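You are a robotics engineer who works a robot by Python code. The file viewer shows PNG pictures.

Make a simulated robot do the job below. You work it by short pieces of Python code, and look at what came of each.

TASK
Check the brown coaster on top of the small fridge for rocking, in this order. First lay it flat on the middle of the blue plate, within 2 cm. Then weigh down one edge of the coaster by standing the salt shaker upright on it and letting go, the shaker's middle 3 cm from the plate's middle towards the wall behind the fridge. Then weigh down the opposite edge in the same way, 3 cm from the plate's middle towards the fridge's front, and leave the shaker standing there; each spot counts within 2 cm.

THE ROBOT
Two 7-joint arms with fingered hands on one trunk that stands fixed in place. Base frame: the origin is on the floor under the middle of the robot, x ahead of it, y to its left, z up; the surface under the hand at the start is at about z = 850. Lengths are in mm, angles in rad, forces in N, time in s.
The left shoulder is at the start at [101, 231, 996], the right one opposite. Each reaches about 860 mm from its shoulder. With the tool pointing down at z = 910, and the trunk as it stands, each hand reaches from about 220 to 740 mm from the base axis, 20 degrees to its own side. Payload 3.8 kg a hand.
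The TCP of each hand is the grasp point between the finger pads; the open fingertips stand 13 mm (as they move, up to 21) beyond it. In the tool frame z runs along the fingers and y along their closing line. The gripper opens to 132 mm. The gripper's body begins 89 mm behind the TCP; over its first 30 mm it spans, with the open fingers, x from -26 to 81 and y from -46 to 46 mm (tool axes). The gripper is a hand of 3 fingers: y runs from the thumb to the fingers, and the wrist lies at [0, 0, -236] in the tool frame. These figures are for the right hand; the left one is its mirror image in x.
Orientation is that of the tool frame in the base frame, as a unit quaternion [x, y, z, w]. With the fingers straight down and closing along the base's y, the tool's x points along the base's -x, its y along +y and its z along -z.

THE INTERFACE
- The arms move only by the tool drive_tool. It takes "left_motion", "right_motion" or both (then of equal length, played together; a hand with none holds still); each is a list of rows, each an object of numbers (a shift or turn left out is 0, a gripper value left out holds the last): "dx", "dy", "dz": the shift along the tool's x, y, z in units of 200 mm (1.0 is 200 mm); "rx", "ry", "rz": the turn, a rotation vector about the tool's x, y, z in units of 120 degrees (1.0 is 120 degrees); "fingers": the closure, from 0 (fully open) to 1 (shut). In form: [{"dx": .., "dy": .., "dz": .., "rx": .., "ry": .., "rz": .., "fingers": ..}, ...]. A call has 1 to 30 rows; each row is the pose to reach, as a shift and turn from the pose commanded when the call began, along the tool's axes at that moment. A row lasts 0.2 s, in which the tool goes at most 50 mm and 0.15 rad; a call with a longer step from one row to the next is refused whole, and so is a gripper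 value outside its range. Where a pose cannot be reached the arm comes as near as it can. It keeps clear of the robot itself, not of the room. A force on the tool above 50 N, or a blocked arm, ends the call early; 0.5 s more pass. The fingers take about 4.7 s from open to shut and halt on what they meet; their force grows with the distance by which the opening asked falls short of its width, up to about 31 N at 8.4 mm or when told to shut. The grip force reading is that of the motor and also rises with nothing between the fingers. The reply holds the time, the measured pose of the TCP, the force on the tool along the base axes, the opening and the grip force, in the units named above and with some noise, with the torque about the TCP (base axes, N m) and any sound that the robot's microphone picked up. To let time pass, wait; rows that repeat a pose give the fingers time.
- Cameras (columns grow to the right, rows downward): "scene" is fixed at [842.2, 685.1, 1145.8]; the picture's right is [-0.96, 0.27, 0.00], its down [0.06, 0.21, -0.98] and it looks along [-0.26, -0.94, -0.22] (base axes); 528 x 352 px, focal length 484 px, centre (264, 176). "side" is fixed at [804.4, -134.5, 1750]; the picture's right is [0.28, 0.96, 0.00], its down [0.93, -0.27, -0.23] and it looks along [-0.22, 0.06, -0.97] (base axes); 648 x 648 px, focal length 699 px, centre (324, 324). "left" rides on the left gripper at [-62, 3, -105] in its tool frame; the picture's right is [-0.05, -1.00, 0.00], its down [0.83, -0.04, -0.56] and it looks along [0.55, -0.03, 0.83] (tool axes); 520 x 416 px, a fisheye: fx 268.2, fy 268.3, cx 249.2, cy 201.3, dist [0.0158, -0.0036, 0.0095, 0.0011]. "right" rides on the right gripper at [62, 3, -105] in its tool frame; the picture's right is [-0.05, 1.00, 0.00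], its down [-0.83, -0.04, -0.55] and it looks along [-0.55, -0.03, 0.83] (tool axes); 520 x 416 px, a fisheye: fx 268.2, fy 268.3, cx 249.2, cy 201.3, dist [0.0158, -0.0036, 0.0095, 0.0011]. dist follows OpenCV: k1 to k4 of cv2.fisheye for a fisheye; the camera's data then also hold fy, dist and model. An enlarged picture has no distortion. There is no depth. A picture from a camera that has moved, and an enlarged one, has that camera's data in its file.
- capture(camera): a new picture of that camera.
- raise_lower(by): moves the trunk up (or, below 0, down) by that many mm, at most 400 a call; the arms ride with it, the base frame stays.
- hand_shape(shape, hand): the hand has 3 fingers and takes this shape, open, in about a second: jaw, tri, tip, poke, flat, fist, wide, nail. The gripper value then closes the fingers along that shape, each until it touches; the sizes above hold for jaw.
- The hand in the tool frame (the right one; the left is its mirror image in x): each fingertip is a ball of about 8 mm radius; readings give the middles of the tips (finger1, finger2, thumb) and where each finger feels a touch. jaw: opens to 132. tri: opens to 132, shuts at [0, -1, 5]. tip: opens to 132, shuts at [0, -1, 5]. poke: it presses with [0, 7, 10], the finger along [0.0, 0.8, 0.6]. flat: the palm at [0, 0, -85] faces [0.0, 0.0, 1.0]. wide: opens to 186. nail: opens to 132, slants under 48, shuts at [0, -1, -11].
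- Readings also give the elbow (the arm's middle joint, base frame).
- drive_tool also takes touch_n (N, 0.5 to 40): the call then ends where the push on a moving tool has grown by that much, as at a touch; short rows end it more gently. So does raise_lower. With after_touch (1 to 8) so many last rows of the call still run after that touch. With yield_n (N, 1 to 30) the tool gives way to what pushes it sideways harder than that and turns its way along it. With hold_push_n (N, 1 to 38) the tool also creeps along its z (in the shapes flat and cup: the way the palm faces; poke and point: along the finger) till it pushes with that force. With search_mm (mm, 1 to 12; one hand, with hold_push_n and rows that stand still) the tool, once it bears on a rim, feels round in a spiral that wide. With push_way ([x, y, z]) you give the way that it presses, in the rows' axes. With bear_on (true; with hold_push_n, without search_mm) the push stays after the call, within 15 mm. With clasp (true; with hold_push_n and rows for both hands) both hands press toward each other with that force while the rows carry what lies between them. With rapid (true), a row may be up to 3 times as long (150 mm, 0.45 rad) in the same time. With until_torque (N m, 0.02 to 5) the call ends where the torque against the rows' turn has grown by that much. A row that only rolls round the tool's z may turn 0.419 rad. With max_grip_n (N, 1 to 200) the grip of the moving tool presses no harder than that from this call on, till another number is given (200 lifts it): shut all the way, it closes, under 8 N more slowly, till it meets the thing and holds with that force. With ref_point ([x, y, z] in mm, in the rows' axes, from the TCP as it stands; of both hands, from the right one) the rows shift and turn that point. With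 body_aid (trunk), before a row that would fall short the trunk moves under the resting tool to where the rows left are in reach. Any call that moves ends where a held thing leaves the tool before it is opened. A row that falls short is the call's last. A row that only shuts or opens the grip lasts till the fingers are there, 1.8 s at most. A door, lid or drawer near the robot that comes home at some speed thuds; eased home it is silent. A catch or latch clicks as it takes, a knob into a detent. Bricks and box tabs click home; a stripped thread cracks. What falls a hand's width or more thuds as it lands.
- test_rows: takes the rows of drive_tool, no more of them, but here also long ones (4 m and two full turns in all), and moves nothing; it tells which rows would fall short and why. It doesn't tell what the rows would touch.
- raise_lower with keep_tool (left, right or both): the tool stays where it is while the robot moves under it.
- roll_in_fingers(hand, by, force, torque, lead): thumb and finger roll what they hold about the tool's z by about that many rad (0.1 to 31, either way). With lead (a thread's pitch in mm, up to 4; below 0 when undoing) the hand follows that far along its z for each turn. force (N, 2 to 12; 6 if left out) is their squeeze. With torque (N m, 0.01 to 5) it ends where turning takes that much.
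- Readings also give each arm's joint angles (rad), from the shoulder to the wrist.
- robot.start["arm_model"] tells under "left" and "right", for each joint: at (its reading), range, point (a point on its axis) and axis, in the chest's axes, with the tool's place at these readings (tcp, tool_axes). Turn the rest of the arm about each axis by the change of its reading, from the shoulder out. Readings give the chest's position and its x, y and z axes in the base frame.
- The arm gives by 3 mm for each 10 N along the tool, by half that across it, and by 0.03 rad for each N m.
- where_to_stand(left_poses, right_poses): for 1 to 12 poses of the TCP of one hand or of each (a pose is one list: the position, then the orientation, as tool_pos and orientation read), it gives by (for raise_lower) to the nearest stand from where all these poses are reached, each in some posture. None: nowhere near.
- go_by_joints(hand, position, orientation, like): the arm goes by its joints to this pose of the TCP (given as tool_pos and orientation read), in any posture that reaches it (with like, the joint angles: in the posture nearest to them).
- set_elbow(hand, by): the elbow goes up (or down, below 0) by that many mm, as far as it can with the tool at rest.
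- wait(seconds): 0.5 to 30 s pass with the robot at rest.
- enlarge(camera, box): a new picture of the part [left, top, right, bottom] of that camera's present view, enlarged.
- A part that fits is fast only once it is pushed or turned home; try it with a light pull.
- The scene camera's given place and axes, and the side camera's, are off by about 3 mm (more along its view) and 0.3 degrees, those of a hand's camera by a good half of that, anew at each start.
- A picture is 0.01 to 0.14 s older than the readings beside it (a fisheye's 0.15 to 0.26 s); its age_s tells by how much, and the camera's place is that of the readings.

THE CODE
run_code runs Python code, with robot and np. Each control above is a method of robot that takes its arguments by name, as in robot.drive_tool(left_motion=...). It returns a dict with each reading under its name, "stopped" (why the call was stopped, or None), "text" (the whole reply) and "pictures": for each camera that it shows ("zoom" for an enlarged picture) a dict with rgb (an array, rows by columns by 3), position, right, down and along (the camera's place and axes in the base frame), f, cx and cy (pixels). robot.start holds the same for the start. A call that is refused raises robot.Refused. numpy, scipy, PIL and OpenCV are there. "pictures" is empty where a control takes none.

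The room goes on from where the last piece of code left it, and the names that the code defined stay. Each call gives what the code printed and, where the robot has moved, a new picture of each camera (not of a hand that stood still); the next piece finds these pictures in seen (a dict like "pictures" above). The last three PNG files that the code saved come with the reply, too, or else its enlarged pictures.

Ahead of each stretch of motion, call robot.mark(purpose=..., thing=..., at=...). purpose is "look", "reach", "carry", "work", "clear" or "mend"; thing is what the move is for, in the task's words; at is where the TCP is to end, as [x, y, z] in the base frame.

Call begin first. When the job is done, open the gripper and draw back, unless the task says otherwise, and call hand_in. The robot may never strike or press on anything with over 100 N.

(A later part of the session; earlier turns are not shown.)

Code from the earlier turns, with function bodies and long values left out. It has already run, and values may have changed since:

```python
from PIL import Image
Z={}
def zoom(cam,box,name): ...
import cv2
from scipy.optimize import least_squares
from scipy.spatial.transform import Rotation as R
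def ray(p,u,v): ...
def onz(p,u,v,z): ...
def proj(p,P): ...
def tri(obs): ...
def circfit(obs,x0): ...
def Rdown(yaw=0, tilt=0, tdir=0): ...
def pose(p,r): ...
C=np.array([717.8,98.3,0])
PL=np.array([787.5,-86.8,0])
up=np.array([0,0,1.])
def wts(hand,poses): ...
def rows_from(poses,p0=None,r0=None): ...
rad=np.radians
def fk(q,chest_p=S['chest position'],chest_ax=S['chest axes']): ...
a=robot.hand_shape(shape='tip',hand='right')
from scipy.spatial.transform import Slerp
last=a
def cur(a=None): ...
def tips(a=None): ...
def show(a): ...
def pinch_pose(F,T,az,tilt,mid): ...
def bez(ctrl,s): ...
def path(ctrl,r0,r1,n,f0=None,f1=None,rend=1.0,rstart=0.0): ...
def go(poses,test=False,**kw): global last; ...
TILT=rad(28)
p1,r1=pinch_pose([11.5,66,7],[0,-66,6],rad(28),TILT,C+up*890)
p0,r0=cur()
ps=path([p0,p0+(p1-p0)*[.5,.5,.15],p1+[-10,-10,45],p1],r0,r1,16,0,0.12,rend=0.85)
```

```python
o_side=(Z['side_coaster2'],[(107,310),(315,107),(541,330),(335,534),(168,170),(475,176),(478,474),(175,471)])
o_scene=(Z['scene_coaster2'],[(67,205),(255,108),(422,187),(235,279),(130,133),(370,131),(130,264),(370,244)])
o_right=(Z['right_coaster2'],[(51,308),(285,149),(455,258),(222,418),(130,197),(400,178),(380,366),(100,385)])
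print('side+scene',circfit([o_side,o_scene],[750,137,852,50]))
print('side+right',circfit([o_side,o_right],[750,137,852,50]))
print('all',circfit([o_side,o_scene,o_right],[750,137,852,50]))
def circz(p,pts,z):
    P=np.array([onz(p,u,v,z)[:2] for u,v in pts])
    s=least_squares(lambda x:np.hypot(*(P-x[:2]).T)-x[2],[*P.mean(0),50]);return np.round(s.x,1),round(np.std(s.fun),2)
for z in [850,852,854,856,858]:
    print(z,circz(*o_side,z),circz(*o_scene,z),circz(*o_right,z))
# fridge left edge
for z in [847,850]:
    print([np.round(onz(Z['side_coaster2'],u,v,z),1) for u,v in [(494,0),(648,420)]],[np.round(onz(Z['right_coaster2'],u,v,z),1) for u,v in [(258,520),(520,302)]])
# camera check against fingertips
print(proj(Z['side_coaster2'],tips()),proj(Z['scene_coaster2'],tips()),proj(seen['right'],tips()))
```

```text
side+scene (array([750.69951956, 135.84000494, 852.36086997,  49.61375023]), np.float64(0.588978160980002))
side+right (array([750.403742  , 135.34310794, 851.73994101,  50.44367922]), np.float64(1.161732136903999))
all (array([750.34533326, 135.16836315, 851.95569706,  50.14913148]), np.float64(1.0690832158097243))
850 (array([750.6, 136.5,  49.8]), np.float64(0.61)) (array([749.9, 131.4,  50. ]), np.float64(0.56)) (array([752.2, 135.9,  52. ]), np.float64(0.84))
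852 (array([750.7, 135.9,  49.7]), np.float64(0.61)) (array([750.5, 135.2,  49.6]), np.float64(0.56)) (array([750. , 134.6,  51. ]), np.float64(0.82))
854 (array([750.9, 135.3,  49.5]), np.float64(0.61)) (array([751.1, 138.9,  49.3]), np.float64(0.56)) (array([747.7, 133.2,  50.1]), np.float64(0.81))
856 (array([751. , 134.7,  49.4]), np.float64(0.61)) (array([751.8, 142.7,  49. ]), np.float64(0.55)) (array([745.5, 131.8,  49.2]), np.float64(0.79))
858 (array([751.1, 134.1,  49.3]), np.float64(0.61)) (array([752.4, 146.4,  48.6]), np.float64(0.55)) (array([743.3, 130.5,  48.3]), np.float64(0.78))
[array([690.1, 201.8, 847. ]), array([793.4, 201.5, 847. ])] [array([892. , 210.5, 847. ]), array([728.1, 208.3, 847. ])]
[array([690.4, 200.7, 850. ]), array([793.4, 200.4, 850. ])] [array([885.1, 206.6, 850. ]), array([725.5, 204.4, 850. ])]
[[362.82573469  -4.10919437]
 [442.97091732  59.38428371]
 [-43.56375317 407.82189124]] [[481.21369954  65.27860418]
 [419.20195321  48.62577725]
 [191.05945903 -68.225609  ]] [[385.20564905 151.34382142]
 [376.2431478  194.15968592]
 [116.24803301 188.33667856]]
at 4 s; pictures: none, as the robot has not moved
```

```python
C=np.array([750.,135.,0])
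F=[12,60,6.5];T=[0,-60,4.5]
for az in [22,29]:
  for t in [32,35,38,41]:
    pc,rc=pinch_pose(F,T,rad(az),rad(t),C+up*856)
    pp,rp=pinch_pose(F,T,rad(12),rad(t),PL+up*862)
    print(az,t,end=' ');go([(pc+up*25,rc),(pc,rc),(pc+up*25,rc),(pp+up*40,rp),(pp,rp)],test=True)
from PIL import ImageDraw
def overlay(name,pts,radius=8,color=(255,0,0),circles=[]):
    p=Z[name];im=Image.fromarray(p['rgb']).copy();d=ImageDraw.Draw(im)
    for P in pts:
        v=P-p['position'];v/=np.linalg.norm(v);e1=np.cross(v,[0.1,0.2,1]);e1/=np.linalg.norm(e1);e2=np.cross(v,e1)
        c=proj(p,np.array([P+radius*(e1*np.cos(a)+e2*np.sin(a)) for a in np.linspace(0,2*np.pi,40)]))
        d.line([tuple(x) for x in c],fill=color)
    for (x,y,z,r) in circles:
        c=proj(p,np.array([[x+r*np.cos(a),y+r*np.sin(a),z] for a in np.linspace(0,2*np.pi,90)]))
        d.line([tuple(x) for x in c],fill=(0,255,0))
    im.save(name+'.png')
zoom('right',[345,120,445,220],'r_f');overlay('r_f',tips())
zoom('right',[70,145,160,235],'r_t');overlay('r_t',tips())
zoom('side',[420,300,560,440],'s_f');overlay('s_f',tips())
```

```text
22 32 right hand would fall short: row 1, 3 (row 1: the arm is stretched; short by 7.0 mm and 0.017 rad; another posture of the arm reaches the last pose; with body_aid the robot looks for a place from which the rows are in reach)
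right fingertips at the last pose, as now bent (base frame): [[774.0, -21.0, 862.0], [794.0, -19.0, 875.0], [801.0, -152.0, 861.0]]
22 35 every row is in reach
right fingertips at the last pose, as now bent (base frame): [[774.0, -21.0, 862.0], [793.0, -19.0, 876.0], [800.0, -152.0, 861.0]]
22 38 every row is in reach
right fingertips at the last pose, as now bent (base frame): [[774.0, -21.0, 862.0], [792.0, -19.0, 877.0], [800.0, -152.0, 861.0]]
22 41 every row is in reach
right fingertips at the last pose, as now bent (base frame): [[773.0, -21.0, 862.0], [792.0, -19.0, 878.0], [800.0, -152.0, 861.0]]
29 32 right hand would fall short: row 1, 3 (row 1: the arm is stretched; short by 6.0 mm and 0.017 rad; another posture of the arm reaches the last pose; with body_aid the robot looks for a place from which the rows are in reach)
right fingertips at the last pose, as now bent (base frame): [[774.0, -21.0, 862.0], [794.0, -19.0, 875.0], [801.0, -152.0, 861.0]]
29 35 every row is in reach
right fingertips at the last pose, as now bent (base frame): [[774.0, -21.0, 862.0], [793.0, -19.0, 876.0], [800.0, -152.0, 861.0]]
29 38 every row is in reach
right fingertips at the last pose, as now bent (base frame): [[774.0, -21.0, 862.0], [792.0, -19.0, 877.0], [800.0, -152.0, 861.0]]
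29 41 every row is in reach
right fingertips at the last pose, as now bent (base frame): [[773.0, -21.0, 862.0], [792.0, -19.0, 878.0], [800.0, -152.0, 861.0]]
r_f {'position': array([627.8,  59.3, 962.8]), 'right': array([-0.3617,  0.9298,  0.0685]), 'down': array([0.4679, 0.1175, 0.8759]), 'along': array([ 0.8064,  0.3488, -0.4776]), 'f': 954.7, 'cx': -356.2, 'cy': 401.3, 'age_s': 0.227, 'rgb': (520, 520, 3)}
r_t {'position': array([627.8,  59.3, 962.8]), 'right': array([-0.3617,  0.9298,  0.0685]), 'down': array([0.4679, 0.1175, 0.8759]), 'along': array([ 0.8064,  0.3488, -0.4776]), 'f': 1154.9, 'cx': 918.1, 'cy': 318.4, 'age_s': 0.227, 'rgb': (520, 520, 3)}
s_f {'position': array([ 804.4, -134.5, 1750. ]), 'right': array([0.2759, 0.9612, 0.    ]), 'down': array([ 0.9347, -0.2684, -0.2329]), 'along': array([-0.2239,  0.0643, -0.9725]), 'f': 3237.2, 'cx': -444.3, 'cy': 111.1, 'age_s': 0.102, 'rgb': (648, 648, 3)}
at 4 s; pictures: scene, side, r_f.png, r_t.png, s_f.png
```

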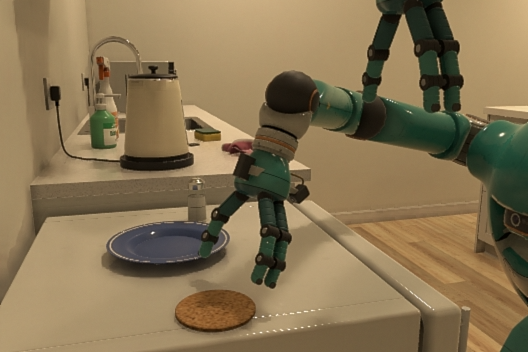

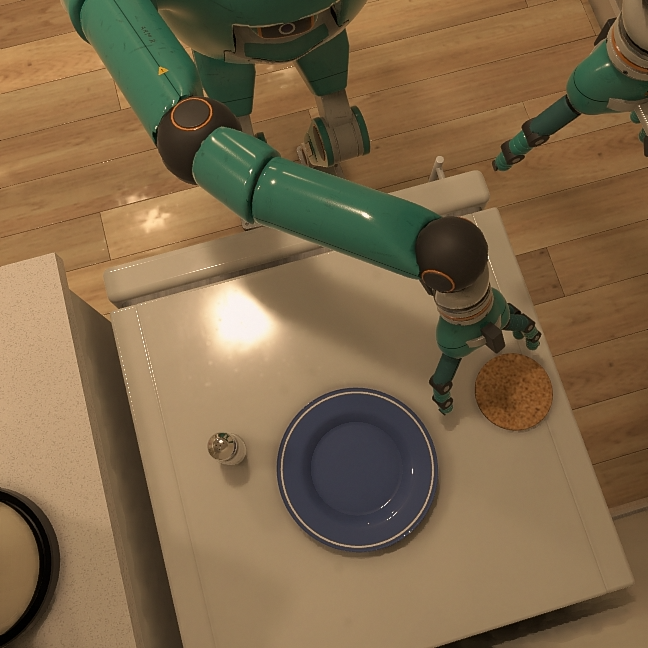

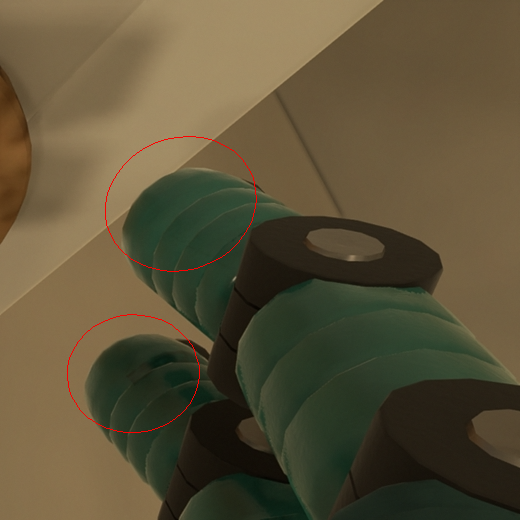

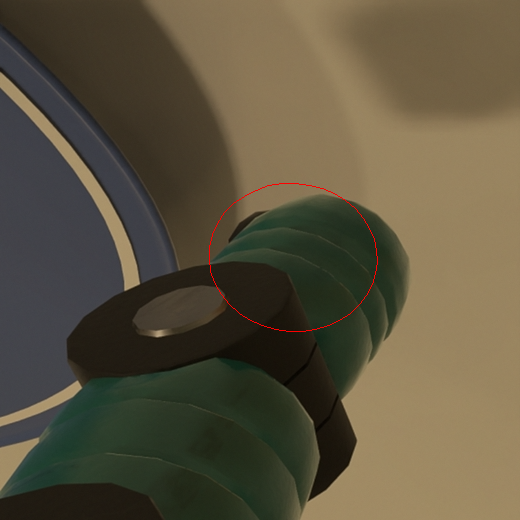

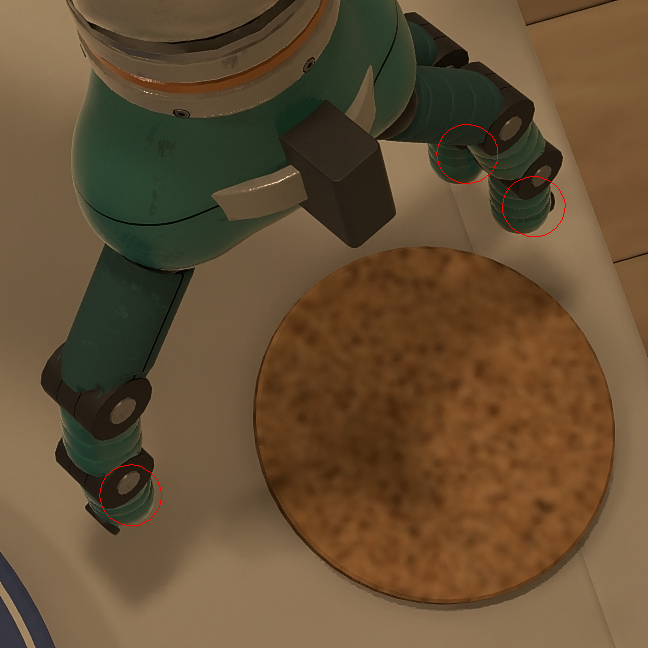

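```python
TILT=rad(38);AZ=rad(29)
C=np.array([750.5,135.5,0])
F=[12,62,6.2];T=[-0.2,-62,4.6]
pg,rg=pinch_pose(F,T,AZ,TILT,C+up*856)
robot.mark(purpose='reach',thing='brown coaster',at=[float(x) for x in np.round(pg)])
p0,r0=cur();p1=pg+up*17
ps=path([p0,p0+(p1-p0)*[.6,.6,0],p1+[0,0,10],p1],r0,rg,6,rend=0.8)
if 'every row is in reach' in go(ps,test=True): go(ps)
zoom('side',[444,322,584,462],'s_f');overlay('s_f',tips())
zoom('scene',[150,240,300,340],'sc_f');overlay('sc_f',tips())
zoom('right',[90,60,420,324],'r_f');overlay('r_f',tips())
```

```text
every row is in reach
right fingertips at the last pose, as now bent (base frame): [[718.0, 195.0, 874.0], [736.0, 202.0, 888.0], [782.0, 77.0, 873.0]]
clock: 6.0
right_tool_pos: [751.4, 137.6, 880.5]
right_orientation: [-0.193, 0.925, 0.103, 0.312]
right_ft_force: [-1.1, 0.3, 0.2]
right_wrist_torque: [-0.01, -0.01, 0.05]
right_finger_gap: 115.3
right_finger_force: 0.1
right_shape: tip
right_fingertips: [[12.1, 66.3, 6.0], [-12.3, 66.4, 6.3], [-0.5, -66.6, 3.8]]
right_joint angles: [2.342, 0.33, -1.375, 0.7, -1.684, 1.037, 2.101]
right_elbow: [417.3, -146.1, 1035.2]
right joints allow a turn about the tool's z of: [0.873, -5.061]
trunk travel left (down, up): [-274.0, 207.0]
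chest position: [59.9, -0.7, 978.4]
stopped: None | tips base [[717.9, 195.9, 873.0], [735.8, 203.2, 887.8], [781.8, 78.7, 873.2]]
s_f {'position': array([ 804.4, -134.5, 1750. ]), 'right': array([0.2759, 0.9612, 0.    ]), 'down': array([ 0.9347, -0.2684, -0.2329]), 'along': array([-0.2239,  0.0643, -0.9725]), 'f': 3237.2, 'cx': -555.4, 'cy': 9.3, 'age_s': 0.086, 'rgb': (648, 648, 3)}
sc_f {'position': array([ 842.2,  685.1, 1145.8]), 'right': array([-0.9625,  0.2712,  0.    ]), 'down': array([ 0.0597,  0.212 , -0.9754]), 'along': array([-0.2645, -0.9389, -0.2203]), 'f': 1702.1, 'cx': 401.3, 'cy': -225.3, 'age_s': 0.091, 'rgb': (352, 528, 3)}
r_f {'position': array([649.8,  90.3, 926. ]), 'right': array([-0.3817,  0.9185,  0.1029]), 'down': array([0.3277, 0.0304, 0.9443]), 'along': array([ 0.8642,  0.3942, -0.3125]), 'f': 331.6, 'cx': 247.8, 'cy': 277.3, 'age_s': 0.244, 'rgb': (520, 520, 3)}
at 6 s; pictures: scene, right, side, s_f.png, sc_f.png, r_f.png
```

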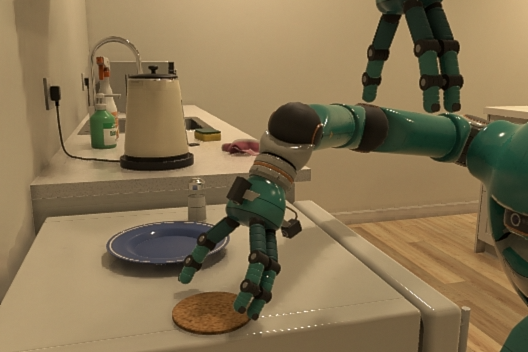

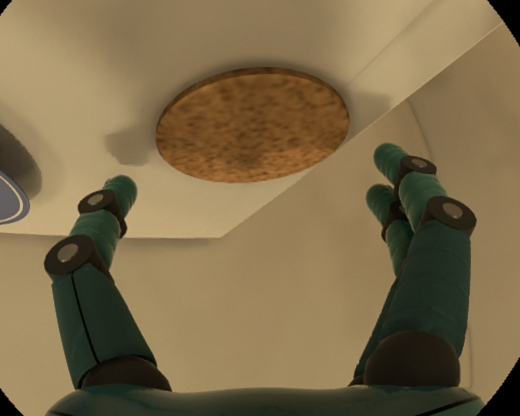

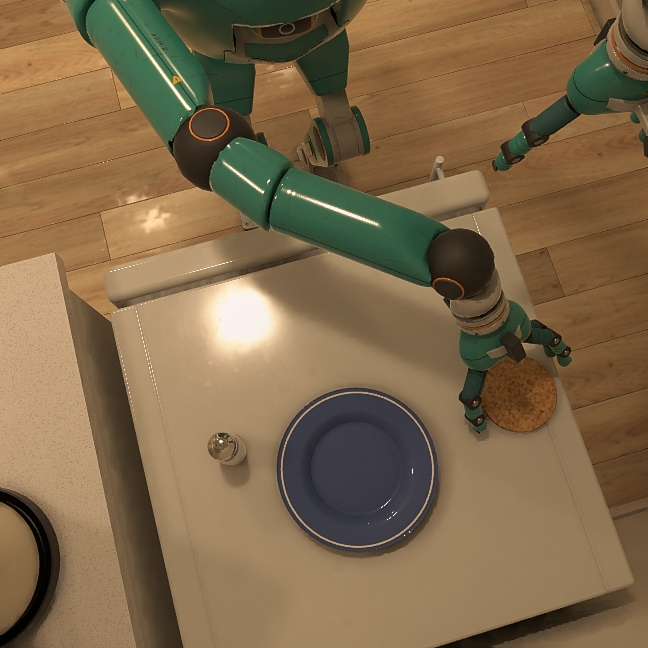

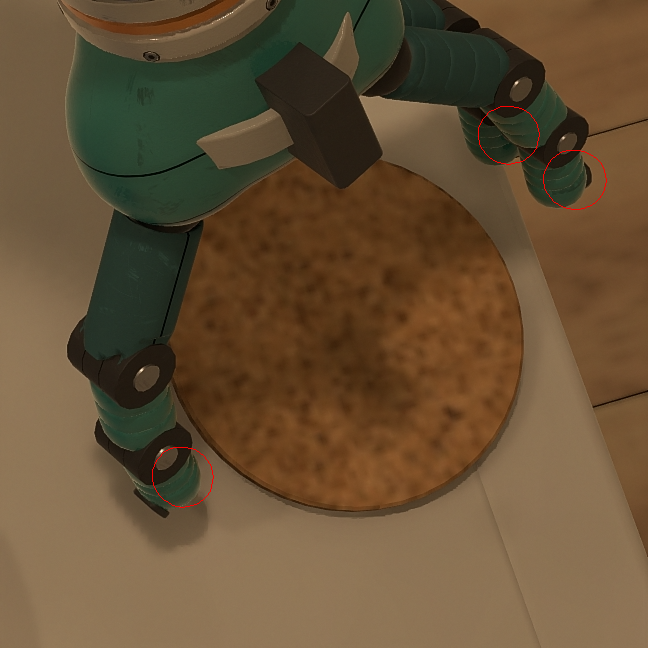

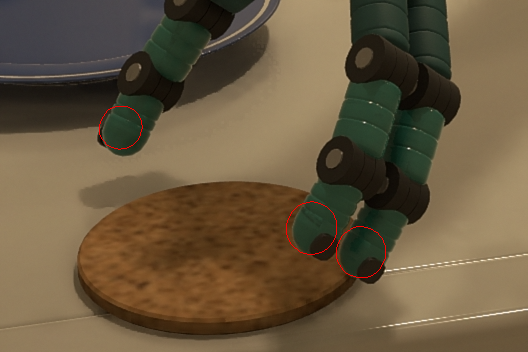

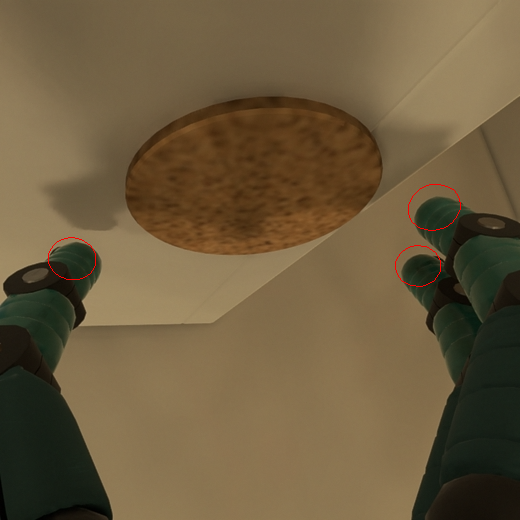

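```python
import time
from scipy import ndimage as ndi
def cork_mask(p):
    im=cv2.GaussianBlur(p['rgb'].astype(np.float32),(0,0),1.0)
    s=(im[...,0]-im[...,1])/(im[...,0]+5)
    return s
def edge_pts(p,c,z,r,n=72,thr=None,span=7):
    # radial scan on plane z for the cork's outline
    s=cork_mask(p);out=[]
    for a in np.linspace(0,2*np.pi,n,endpoint=False):
        rr=np.linspace(r-span,r+span,141)
        P=np.stack([c[0]+rr*np.cos(a),c[1]+rr*np.sin(a),np.full_like(rr,z)],1);uv=proj(p,P)
        v=ndi.map_coordinates(s,[uv[:,1]-.5,uv[:,0]-.5],order=1,mode='nearest')
        vin,vout=np.median(v[:20]),np.median(v[-15:])
        if vin>0.33 and 0.1<vout<0.29:
            k=np.argmax(v<(vin+vout)/2);out.append((a,*uv[k]))
    return np.array(out)
def robust_circ(p,pts,z):
    P=np.array([onz(p,u,v,z)[:2] for u,v in pts])
    s=least_squares(lambda x:np.hypot(*(P-x[:2]).T)-x[2],[*P.mean(0),50],loss='cauchy',f_scale=.5);return np.round(s.x,1),round(np.median(abs(s.fun)),2),len(P)
def side_coaster(p,c,z=851):
    for i in range(3):
        e=edge_pts(p,c,z,50);x=robust_circ(p,e[:,1:],z);c=x[0]
    return x
print('start',side_coaster(Z['side_coaster'],[718,98]))
print('2nd',side_coaster(Z['side_coaster2'],[750,136]))
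print('3rd',side_coaster(Z['s_f'],[754,140]))
time.sleep(1.0)
a=robot.enlarge(camera='side',box=[444,322,584,462]);print(a['text'])
print('now',side_coaster(a['pictures']['zoom'],[754,140]))
o_right3=(Z['r_f'],[(125,192),(268,108),(383,168),(240,254),(180,127),(345,121),(340,226),(160,237)])
o_sc3=(Z['sc_f'],[(78,258),(232,181),(215,322),(130,200),(120,304),(310,305)])
for z in [852,854,856]: print(z,circz(*o_right3,z),circz(*o_sc3,z))
```

```text
start (array([718.4,  98.2,  50.3]), np.float64(0.09), 72)
2nd (array([751.2, 135.9,  50.4]), np.float64(0.11), 72)
3rd (array([755.1, 140.3,  50.4]), np.float64(0.1), 55)
4.63 times; it has an f, cx and cy of its own
now (array([755.1, 140.3,  50.4]), np.float64(0.1), 55)
852 (array([762.6, 149.1,  52.8]), np.float64(0.7)) (array([753.2, 140.3,  50.8]), np.float64(0.67))
854 (array([759.6, 147.5,  51.4]), np.float64(0.68)) (array([753.8, 144. ,  50.5]), np.float64(0.66))
856 (array([756.5, 146. ,  50. ]), np.float64(0.67)) (array([754.4, 147.8,  50.1]), np.float64(0.66))
at 6 s; pictures: 190_zoom.png
```

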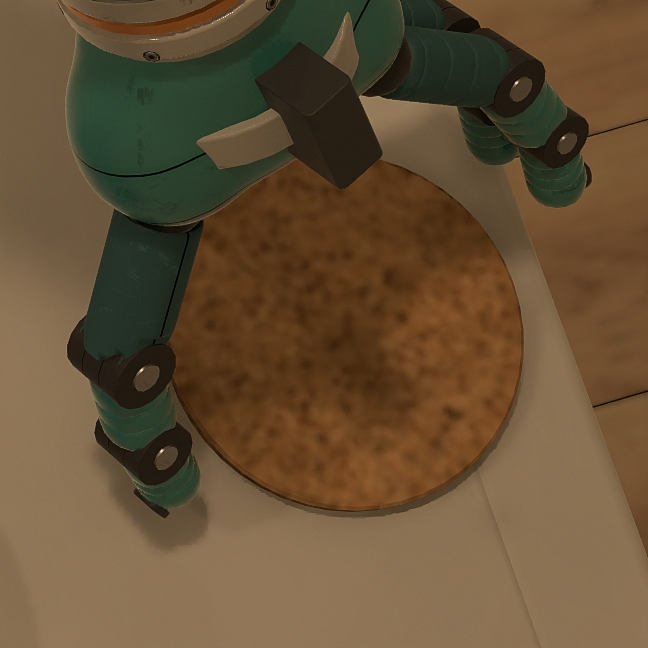

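```python
TILT=rad(39);AZ=rad(39)
C=np.array([756.,143.,0])
F=[12,63.5,6.1];T=[-0.3,-63.8,4.4]
pg,rg=pinch_pose(F,T,AZ,TILT,C+up*856)
robot.mark(purpose='reach',thing='brown coaster',at=[float(x) for x in np.round(pg)])
p0,r0=cur();p1=pg+up*6
ps=path([p0,p0+(p1-p0)*[.7,.7,0.1],p1+[0,0,6],p1],r0,rg,5,0.12,0.155,rend=0.8)[:-1]
ps+=[(pg+up*z,rg,0.155) for z in [5,3.2,2,1.2,.4,-.4,-1.2,-2,-2.8,-3.6,-4.4]]
if 'every row is in reach' in go(ps,test=True): go(ps,touch_n=2.5)
zoom('side',[444,322,584,462],'s_f');overlay('s_f',tips())
zoom('scene',[150,245,300,345],'sc_f');overlay('sc_f',tips())
zoom('right',[90,60,420,324],'r_f');overlay('r_f',tips())
print(side_coaster(Z['s_f'],[754,140]))
```

```text
every row is in reach
right fingertips at the last pose, as now bent (base frame): [[714.0, 194.0, 852.0], [730.0, 204.0, 867.0], [798.0, 90.0, 852.0]]
clock: 7.9
right_tool_pos: [756.7, 143.5, 870.4]
right_orientation: [-0.272, 0.902, 0.136, 0.305]
right_ft_force: [-0.3, -0.5, -0.4]
right_wrist_torque: [0.01, 0.02, 0.01]
right_finger_gap: 111.2
right_finger_force: 0.1
right_shape: tip
right_fingertips: [[12.8, 63.5, 5.1], [-11.9, 63.8, 4.6], [-0.1, -65.1, 4.3]]
right_joint angles: [2.295, 0.312, -1.297, 0.602, -1.59, 0.998, 1.794]
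right_elbow: [417.1, -144.3, 1023.2]
right joints allow a turn about the tool's z of: [1.222, -4.712]
trunk travel left (down, up): [-274.0, 207.0]
chest position: [59.8, -0.7, 978.4]
stopped in row 7 (right hand): the force on the tool changed by as much as was asked; the commanded pose now lies on the row's line, as far along as the tool got
stopped: stopped in row 7 (right hand): the force on the tool changed by as much as was asked; the commanded pose now lies on the row's line, as far along as the tool got | tips base [[714.2, 192.1, 863.5], [730.2, 202.2, 879.3], [796.2, 92.3, 861.9]]
s_f {'position': array([ 804.4, -134.5, 1750. ]), 'right': array([0.2759, 0.9612, 0.    ]), 'down': array([ 0.9347, -0.2684, -0.2329]), 'along': array([-0.2239,  0.0643, -0.9725]), 'f': 3237.2, 'cx': -555.4, 'cy': 9.3, 'age_s': 0.085, 'rgb': (648, 648, 3)}
sc_f {'position': array([ 842.2,  685.1, 1145.8]), 'right': array([-0.9625,  0.2712,  0.    ]), 'down': array([ 0.0597,  0.212 , -0.9754]), 'along': array([-0.2645, -0.9389, -0.2203]), 'f': 1702.1, 'cx': 401.3, 'cy': -242.9, 'age_s': 0.09, 'rgb': (352, 528, 3)}
r_f {'position': array([664.6,  77.3, 913.5]), 'right': array([-0.5397,  0.8345,  0.1114]), 'down': array([0.3131, 0.0762, 0.9467]), 'along': array([ 0.7815,  0.5458, -0.3024]), 'f': 331.6, 'cx': 247.8, 'cy': 277.3, 'age_s': 0.243, 'rgb': (520, 520, 3)}
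(array([753.3, 142.6,  50.4]), np.float64(0.05), 44)
at 8 s; pictures: scene, right, side, s_f.png, sc_f.png, r_f.png
```

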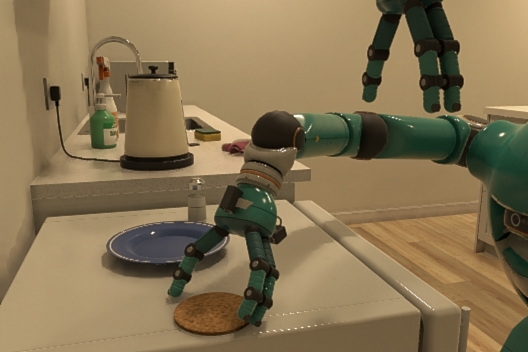

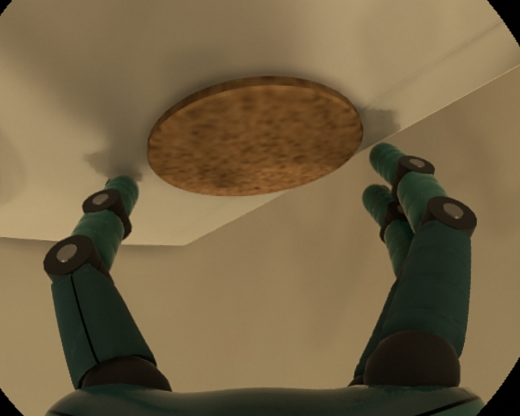

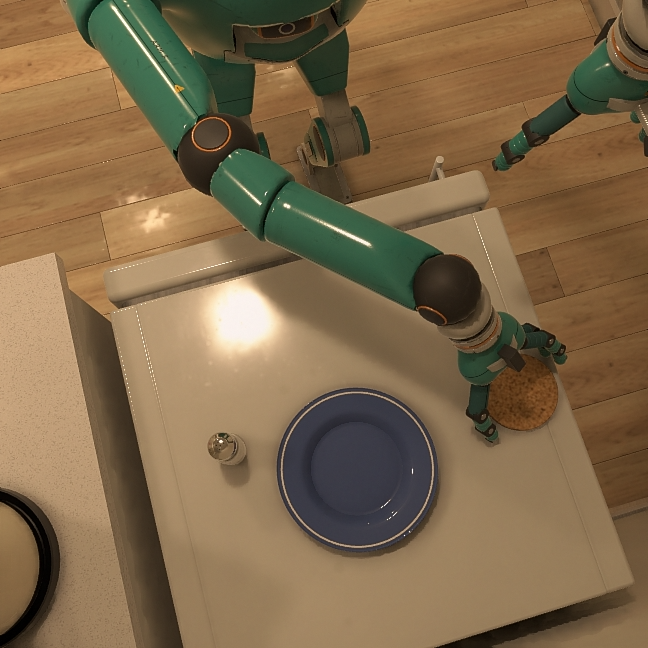

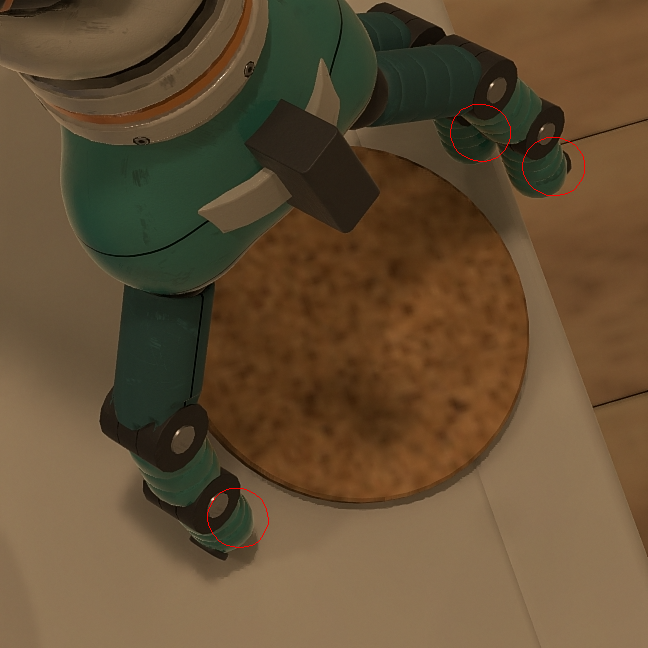

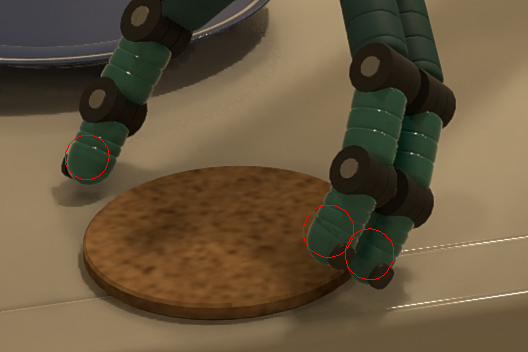

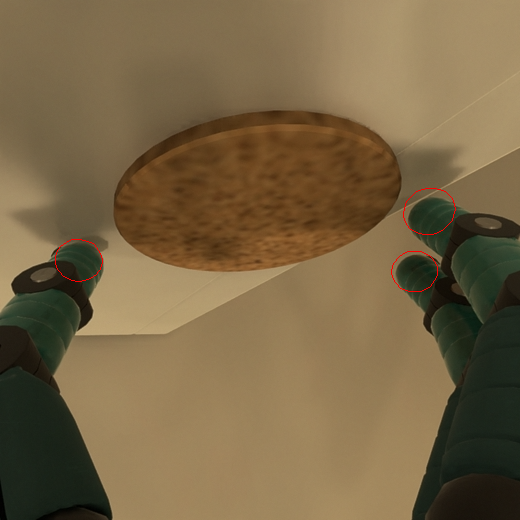

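```python
C=np.array([754.8,145.5,0])
F=[12,63.7,5.3];T=[0,-64.8,4.2]
pg,rg=pinch_pose(F,T,AZ,TILT,C+up*856)
p0,r0=cur();print(pg,p0,(rg*r0.inv()).as_rotvec())
robot.mark(purpose='reach',thing='brown coaster',at=[float(x) for x in np.round(pg)])
sl=Slerp([0,1],R.concatenate([r0,rg]))
ps=[]
for i in range(1,14):
    s=min(i/3,1);p=p0+(pg-p0)*s;p[2]=p0[2]-0.85*i
    ps.append((p,sl(s)))
if 'every row is in reach' in go(ps,test=True): go(ps,touch_n=3)
def look3():
    zoom2('side',[444,322,584,462],'s_f');overlay('s_f',tips())
    zoom2('scene',[150,245,300,345],'sc_f');overlay('sc_f',tips())
    zoom2('right',[90,60,420,324],'r_f');overlay('r_f',tips())
def zoom2(cam,box,name):
    p=robot.enlarge(camera=cam,box=box)['pictures']['zoom']; Z[name]=p
    Image.fromarray(p['rgb']).save(name+'.png'); return p
look3();print(side_coaster(Z['s_f'],[754,142]))
```

```text
[756.14557796 146.52432437 863.48366084] [756.7 143.5 870.4] [-0.01112474 -0.00920629 -0.00029412]
every row is in reach
right fingertips at the last pose, as now bent (base frame): [[715.0, 195.0, 851.0], [730.0, 205.0, 866.0], [797.0, 93.0, 852.0]]
clock: 9.9
right_tool_pos: [756.2, 145.3, 867.7]
right_orientation: [-0.276, 0.901, 0.125, 0.31]
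right_ft_force: [-0.1, -0.3, 0.6]
right_wrist_torque: [-0.08, -0.04, -0.02]
right_finger_gap: 112.5
right_finger_force: 0.1
right_shape: tip
right_fingertips: [[12.8, 63.5, 5.1], [-11.9, 63.8, 4.6], [0.1, -64.9, 4.3]]
right_touch: [-, -, [5.3, -72.4, 13.1]]
right_joint angles: [2.297, 0.305, -1.312, 0.611, -1.609, 0.99, 1.808]
right_elbow: [415.1, -142.5, 1020.9]
right joints allow a turn about the tool's z of: [1.222, -4.712]
trunk travel left (down, up): [-274.0, 207.0]
chest position: [59.7, -0.7, 978.4]
stopped in row 8 (right hand): the force on the tool changed by as much as was asked; the commanded pose now lies on the row's line, as far along as the tool got
stopped: stopped in row 8 (right hand): the force on the tool changed by as much as was asked; the commanded pose now lies on the row's line, as far along as the tool got | tips base [[713.8, 193.8, 859.1], [729.6, 204.2, 875.1], [795.6, 94.0, 860.8]]
(array([753.3, 142.6,  50.4]), np.float64(0.05), 41)
at 10 s; pictures: scene, side, s_f.png, sc_f.png, r_f.png
```

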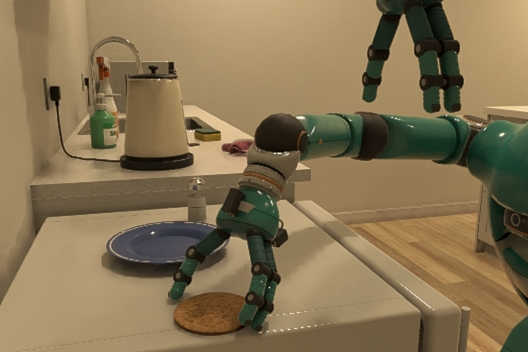

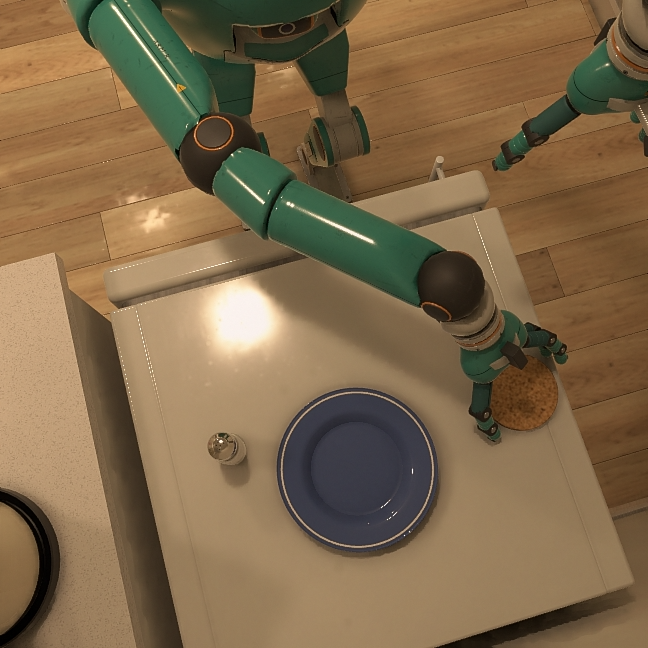

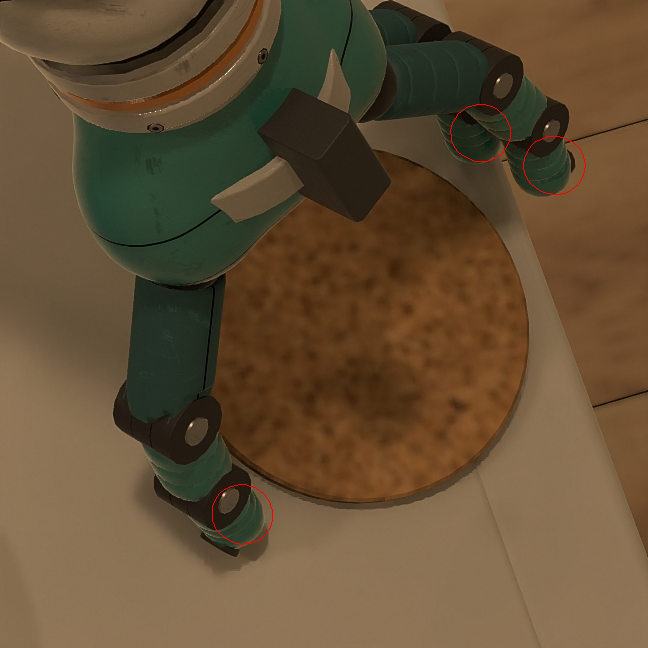

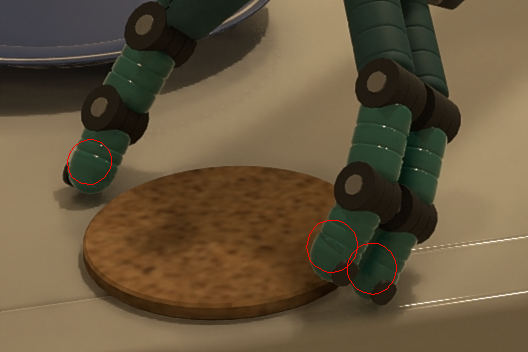

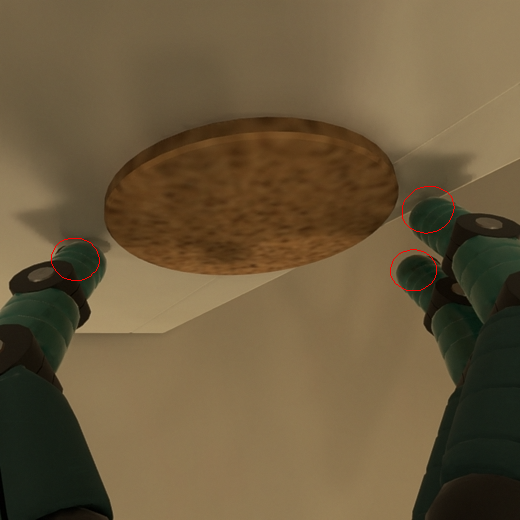

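```python
p0,r0=cur()
dn=[float(x) for x in r0.inv().apply([0,0,-1])]
go([(p0,r0,0.35)]*4,max_grip_n=6,hold_push_n=3,push_way=dn)
look3();print(side_coaster(Z['s_f'],[754,142]))
```

```text
clock: 11.6
right_tool_pos: [756.7, 146.7, 867.7]
right_orientation: [-0.276, 0.901, 0.129, 0.31]
right_ft_force: [0.7, 0.9, 3.5]
right_mean force: [-0.2, 0.14, 3.25]
right_wrist_torque: [0.0, 0.0, 0.02]
right_finger_gap: 86.0
right_finger_force: 5.4
right_shape: tip
right_fingertips: [[11.7, 52.8, 4.9], [-11.2, 47.3, 6.2], [0.4, -52.9, 3.8]]
right_touch: [[13.7, 48.5, 9.2], -, [4.8, -49.0, 8.8]]
right_joint angles: [2.297, 0.307, -1.309, 0.613, -1.607, 0.99, 1.808]
right_elbow: [417.6, -143.8, 1020.7]
right joints allow a turn about the tool's z of: [1.222, -4.712]
trunk travel left (down, up): [-274.0, 207.0]
chest position: [59.6, -0.7, 978.5]
stopped: None | tips base [[721.0, 186.8, 859.8], [739.8, 192.4, 872.8], [788.8, 105.0, 861.3]]
(array([753. , 142.6,  50.4]), np.float64(0.04), 31)
at 12 s; pictures: scene, right, side, s_f.png, sc_f.png, r_f.png
```

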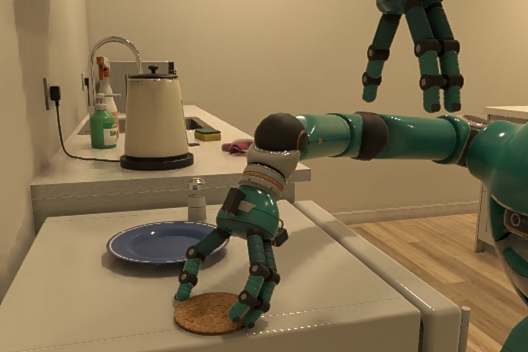

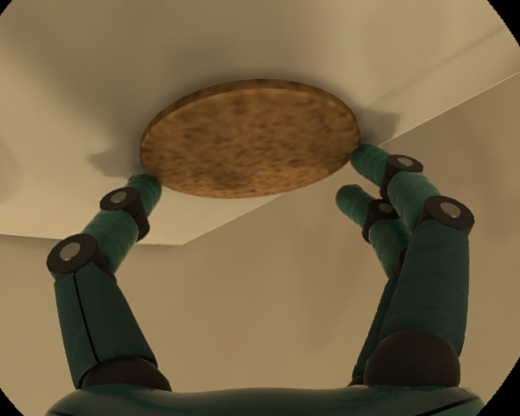

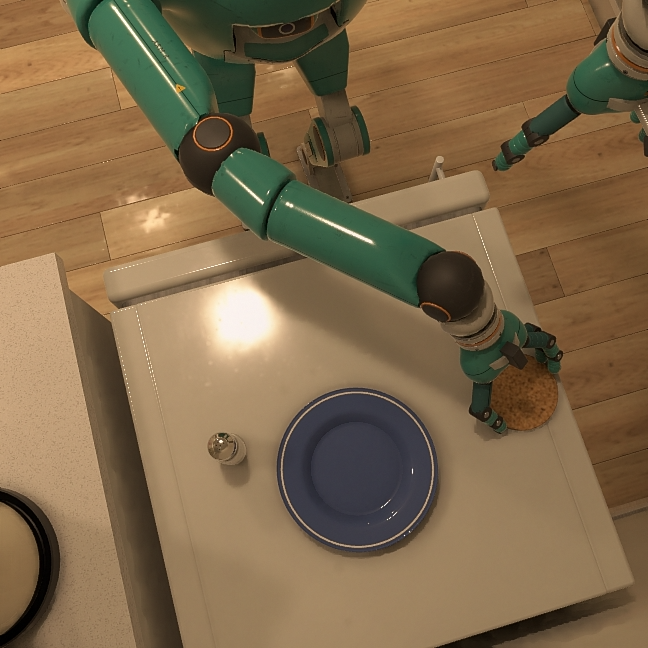

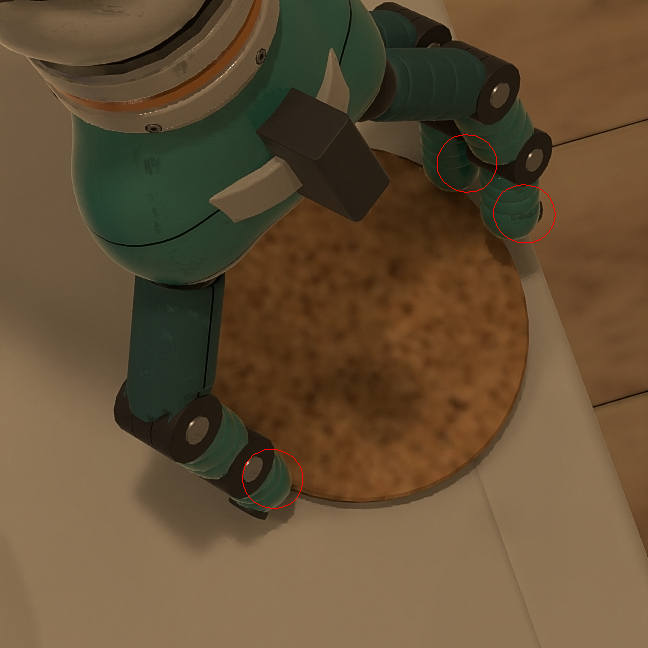

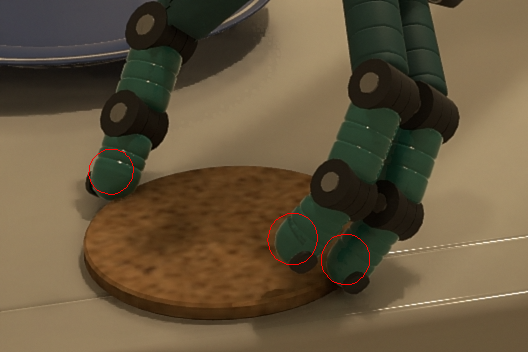

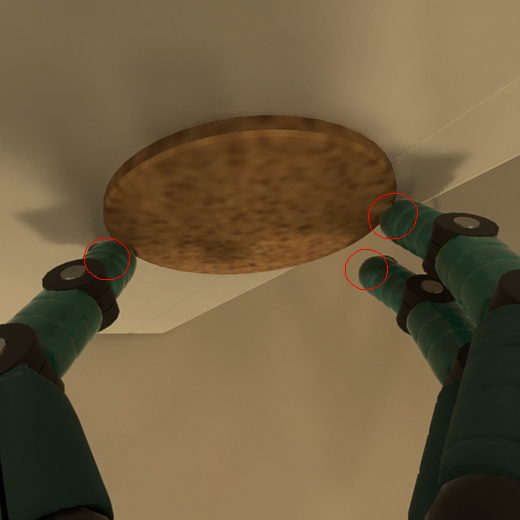

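```python
grasp_state=last
robot.mark(purpose='carry',thing='brown coaster',at=[790,-83,874])
p0,r0=cur()
go([(p0+up*z,r0) for z in [2,5,9,12]])
look3()
```

```text
clock: 12.8
right_tool_pos: [756.7, 146.2, 878.1]
right_orientation: [-0.275, 0.901, 0.128, 0.31]
right_ft_force: [-0.1, 0.2, -0.1]
right_wrist_torque: [0.0, -0.01, 0.03]
right_finger_gap: 84.2
right_finger_force: 0.0
right_shape: tip
right_fingertips: [[12.4, 51.2, 6.0], [-12.9, 49.7, 4.8], [0.4, -51.5, 4.0]]
right_joint angles: [2.313, 0.304, -1.302, 0.593, -1.599, 1.007, 1.796]
right_elbow: [412.9, -140.0, 1023.8]
right joints allow a turn about the tool's z of: [1.222, -4.712]
trunk travel left (down, up): [-274.0, 207.0]
chest position: [59.9, -0.7, 978.4]
stopped in row 4 (right hand): the held thing left the tool; the commanded pose is now the measured one
stopped: stopped in row 4 (right hand): the held thing left the tool; the commanded pose is now the measured one | tips base [[722.1, 185.2, 868.7], [738.9, 194.0, 885.5], [788.0, 105.6, 871.7]]
at 13 s; pictures: scene, right, side, s_f.png, sc_f.png, r_f.png
```

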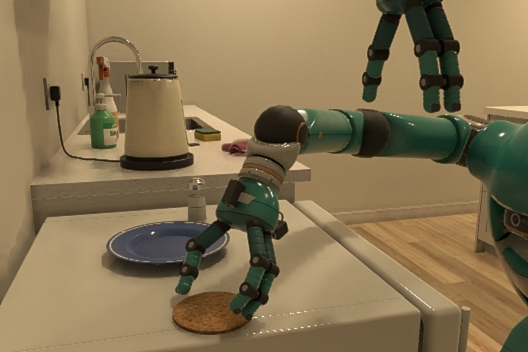

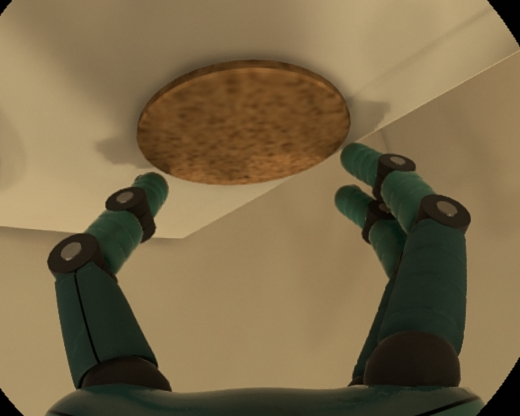

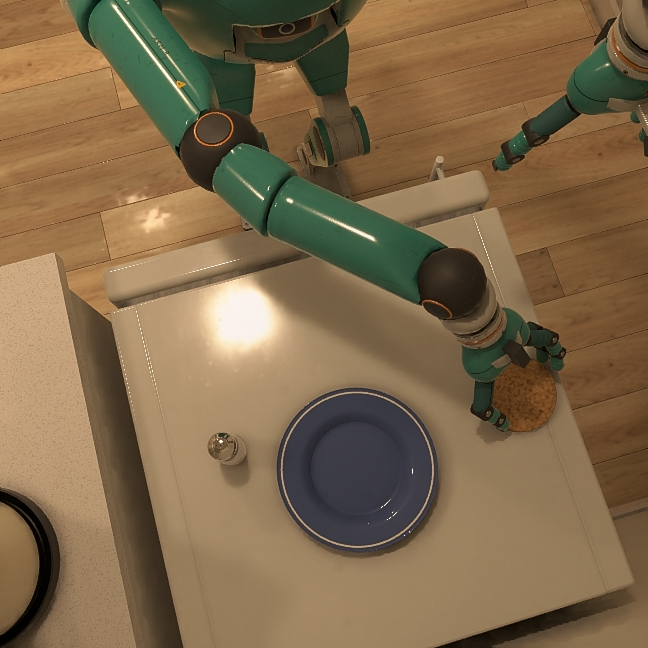

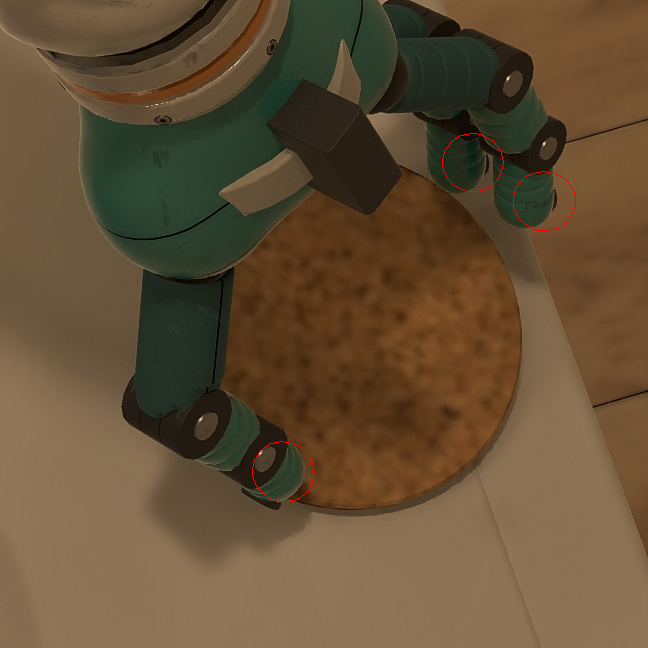

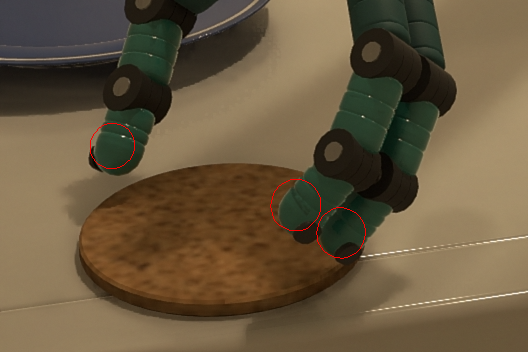

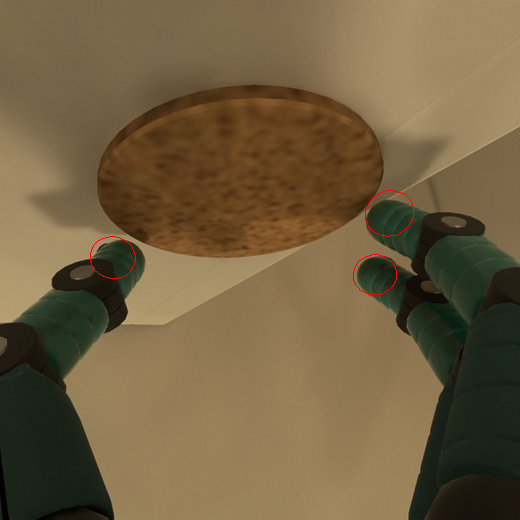

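```python
import os
print(sorted(os.listdir('.'))[-60:])
print(side_coaster(Z['s_f'],[754,142]))
zoom2('scene',[215,280,275,325],'sc_t');overlay('sc_t',[],circles=[])
zoom2('right',[310,110,410,210],'r_t')
zoom2('scene',[205,150,315,250],'sc_b')
```

```text
['.link', '.mark', '.new', '.shown', 'now.json', 'pics', 'printed.txt', 'r_f.png', 'r_t.png', 'right_coaster2.png', 's_f.png', 'sc_f.png', 'scene_coaster.png', 'scene_coaster2.png', 'scene_hand.png', 'scene_plate.png', 'scene_shaker.png', 'side_coaster.png', 'side_coaster2.png', 'side_hand.png', 'side_plate.png', 'side_shaker.png']
(array([754.4, 140.1,  50.4]), np.float64(0.04), 31)
at 13 s; pictures: sc_t.png, r_t.png, sc_b.png
```

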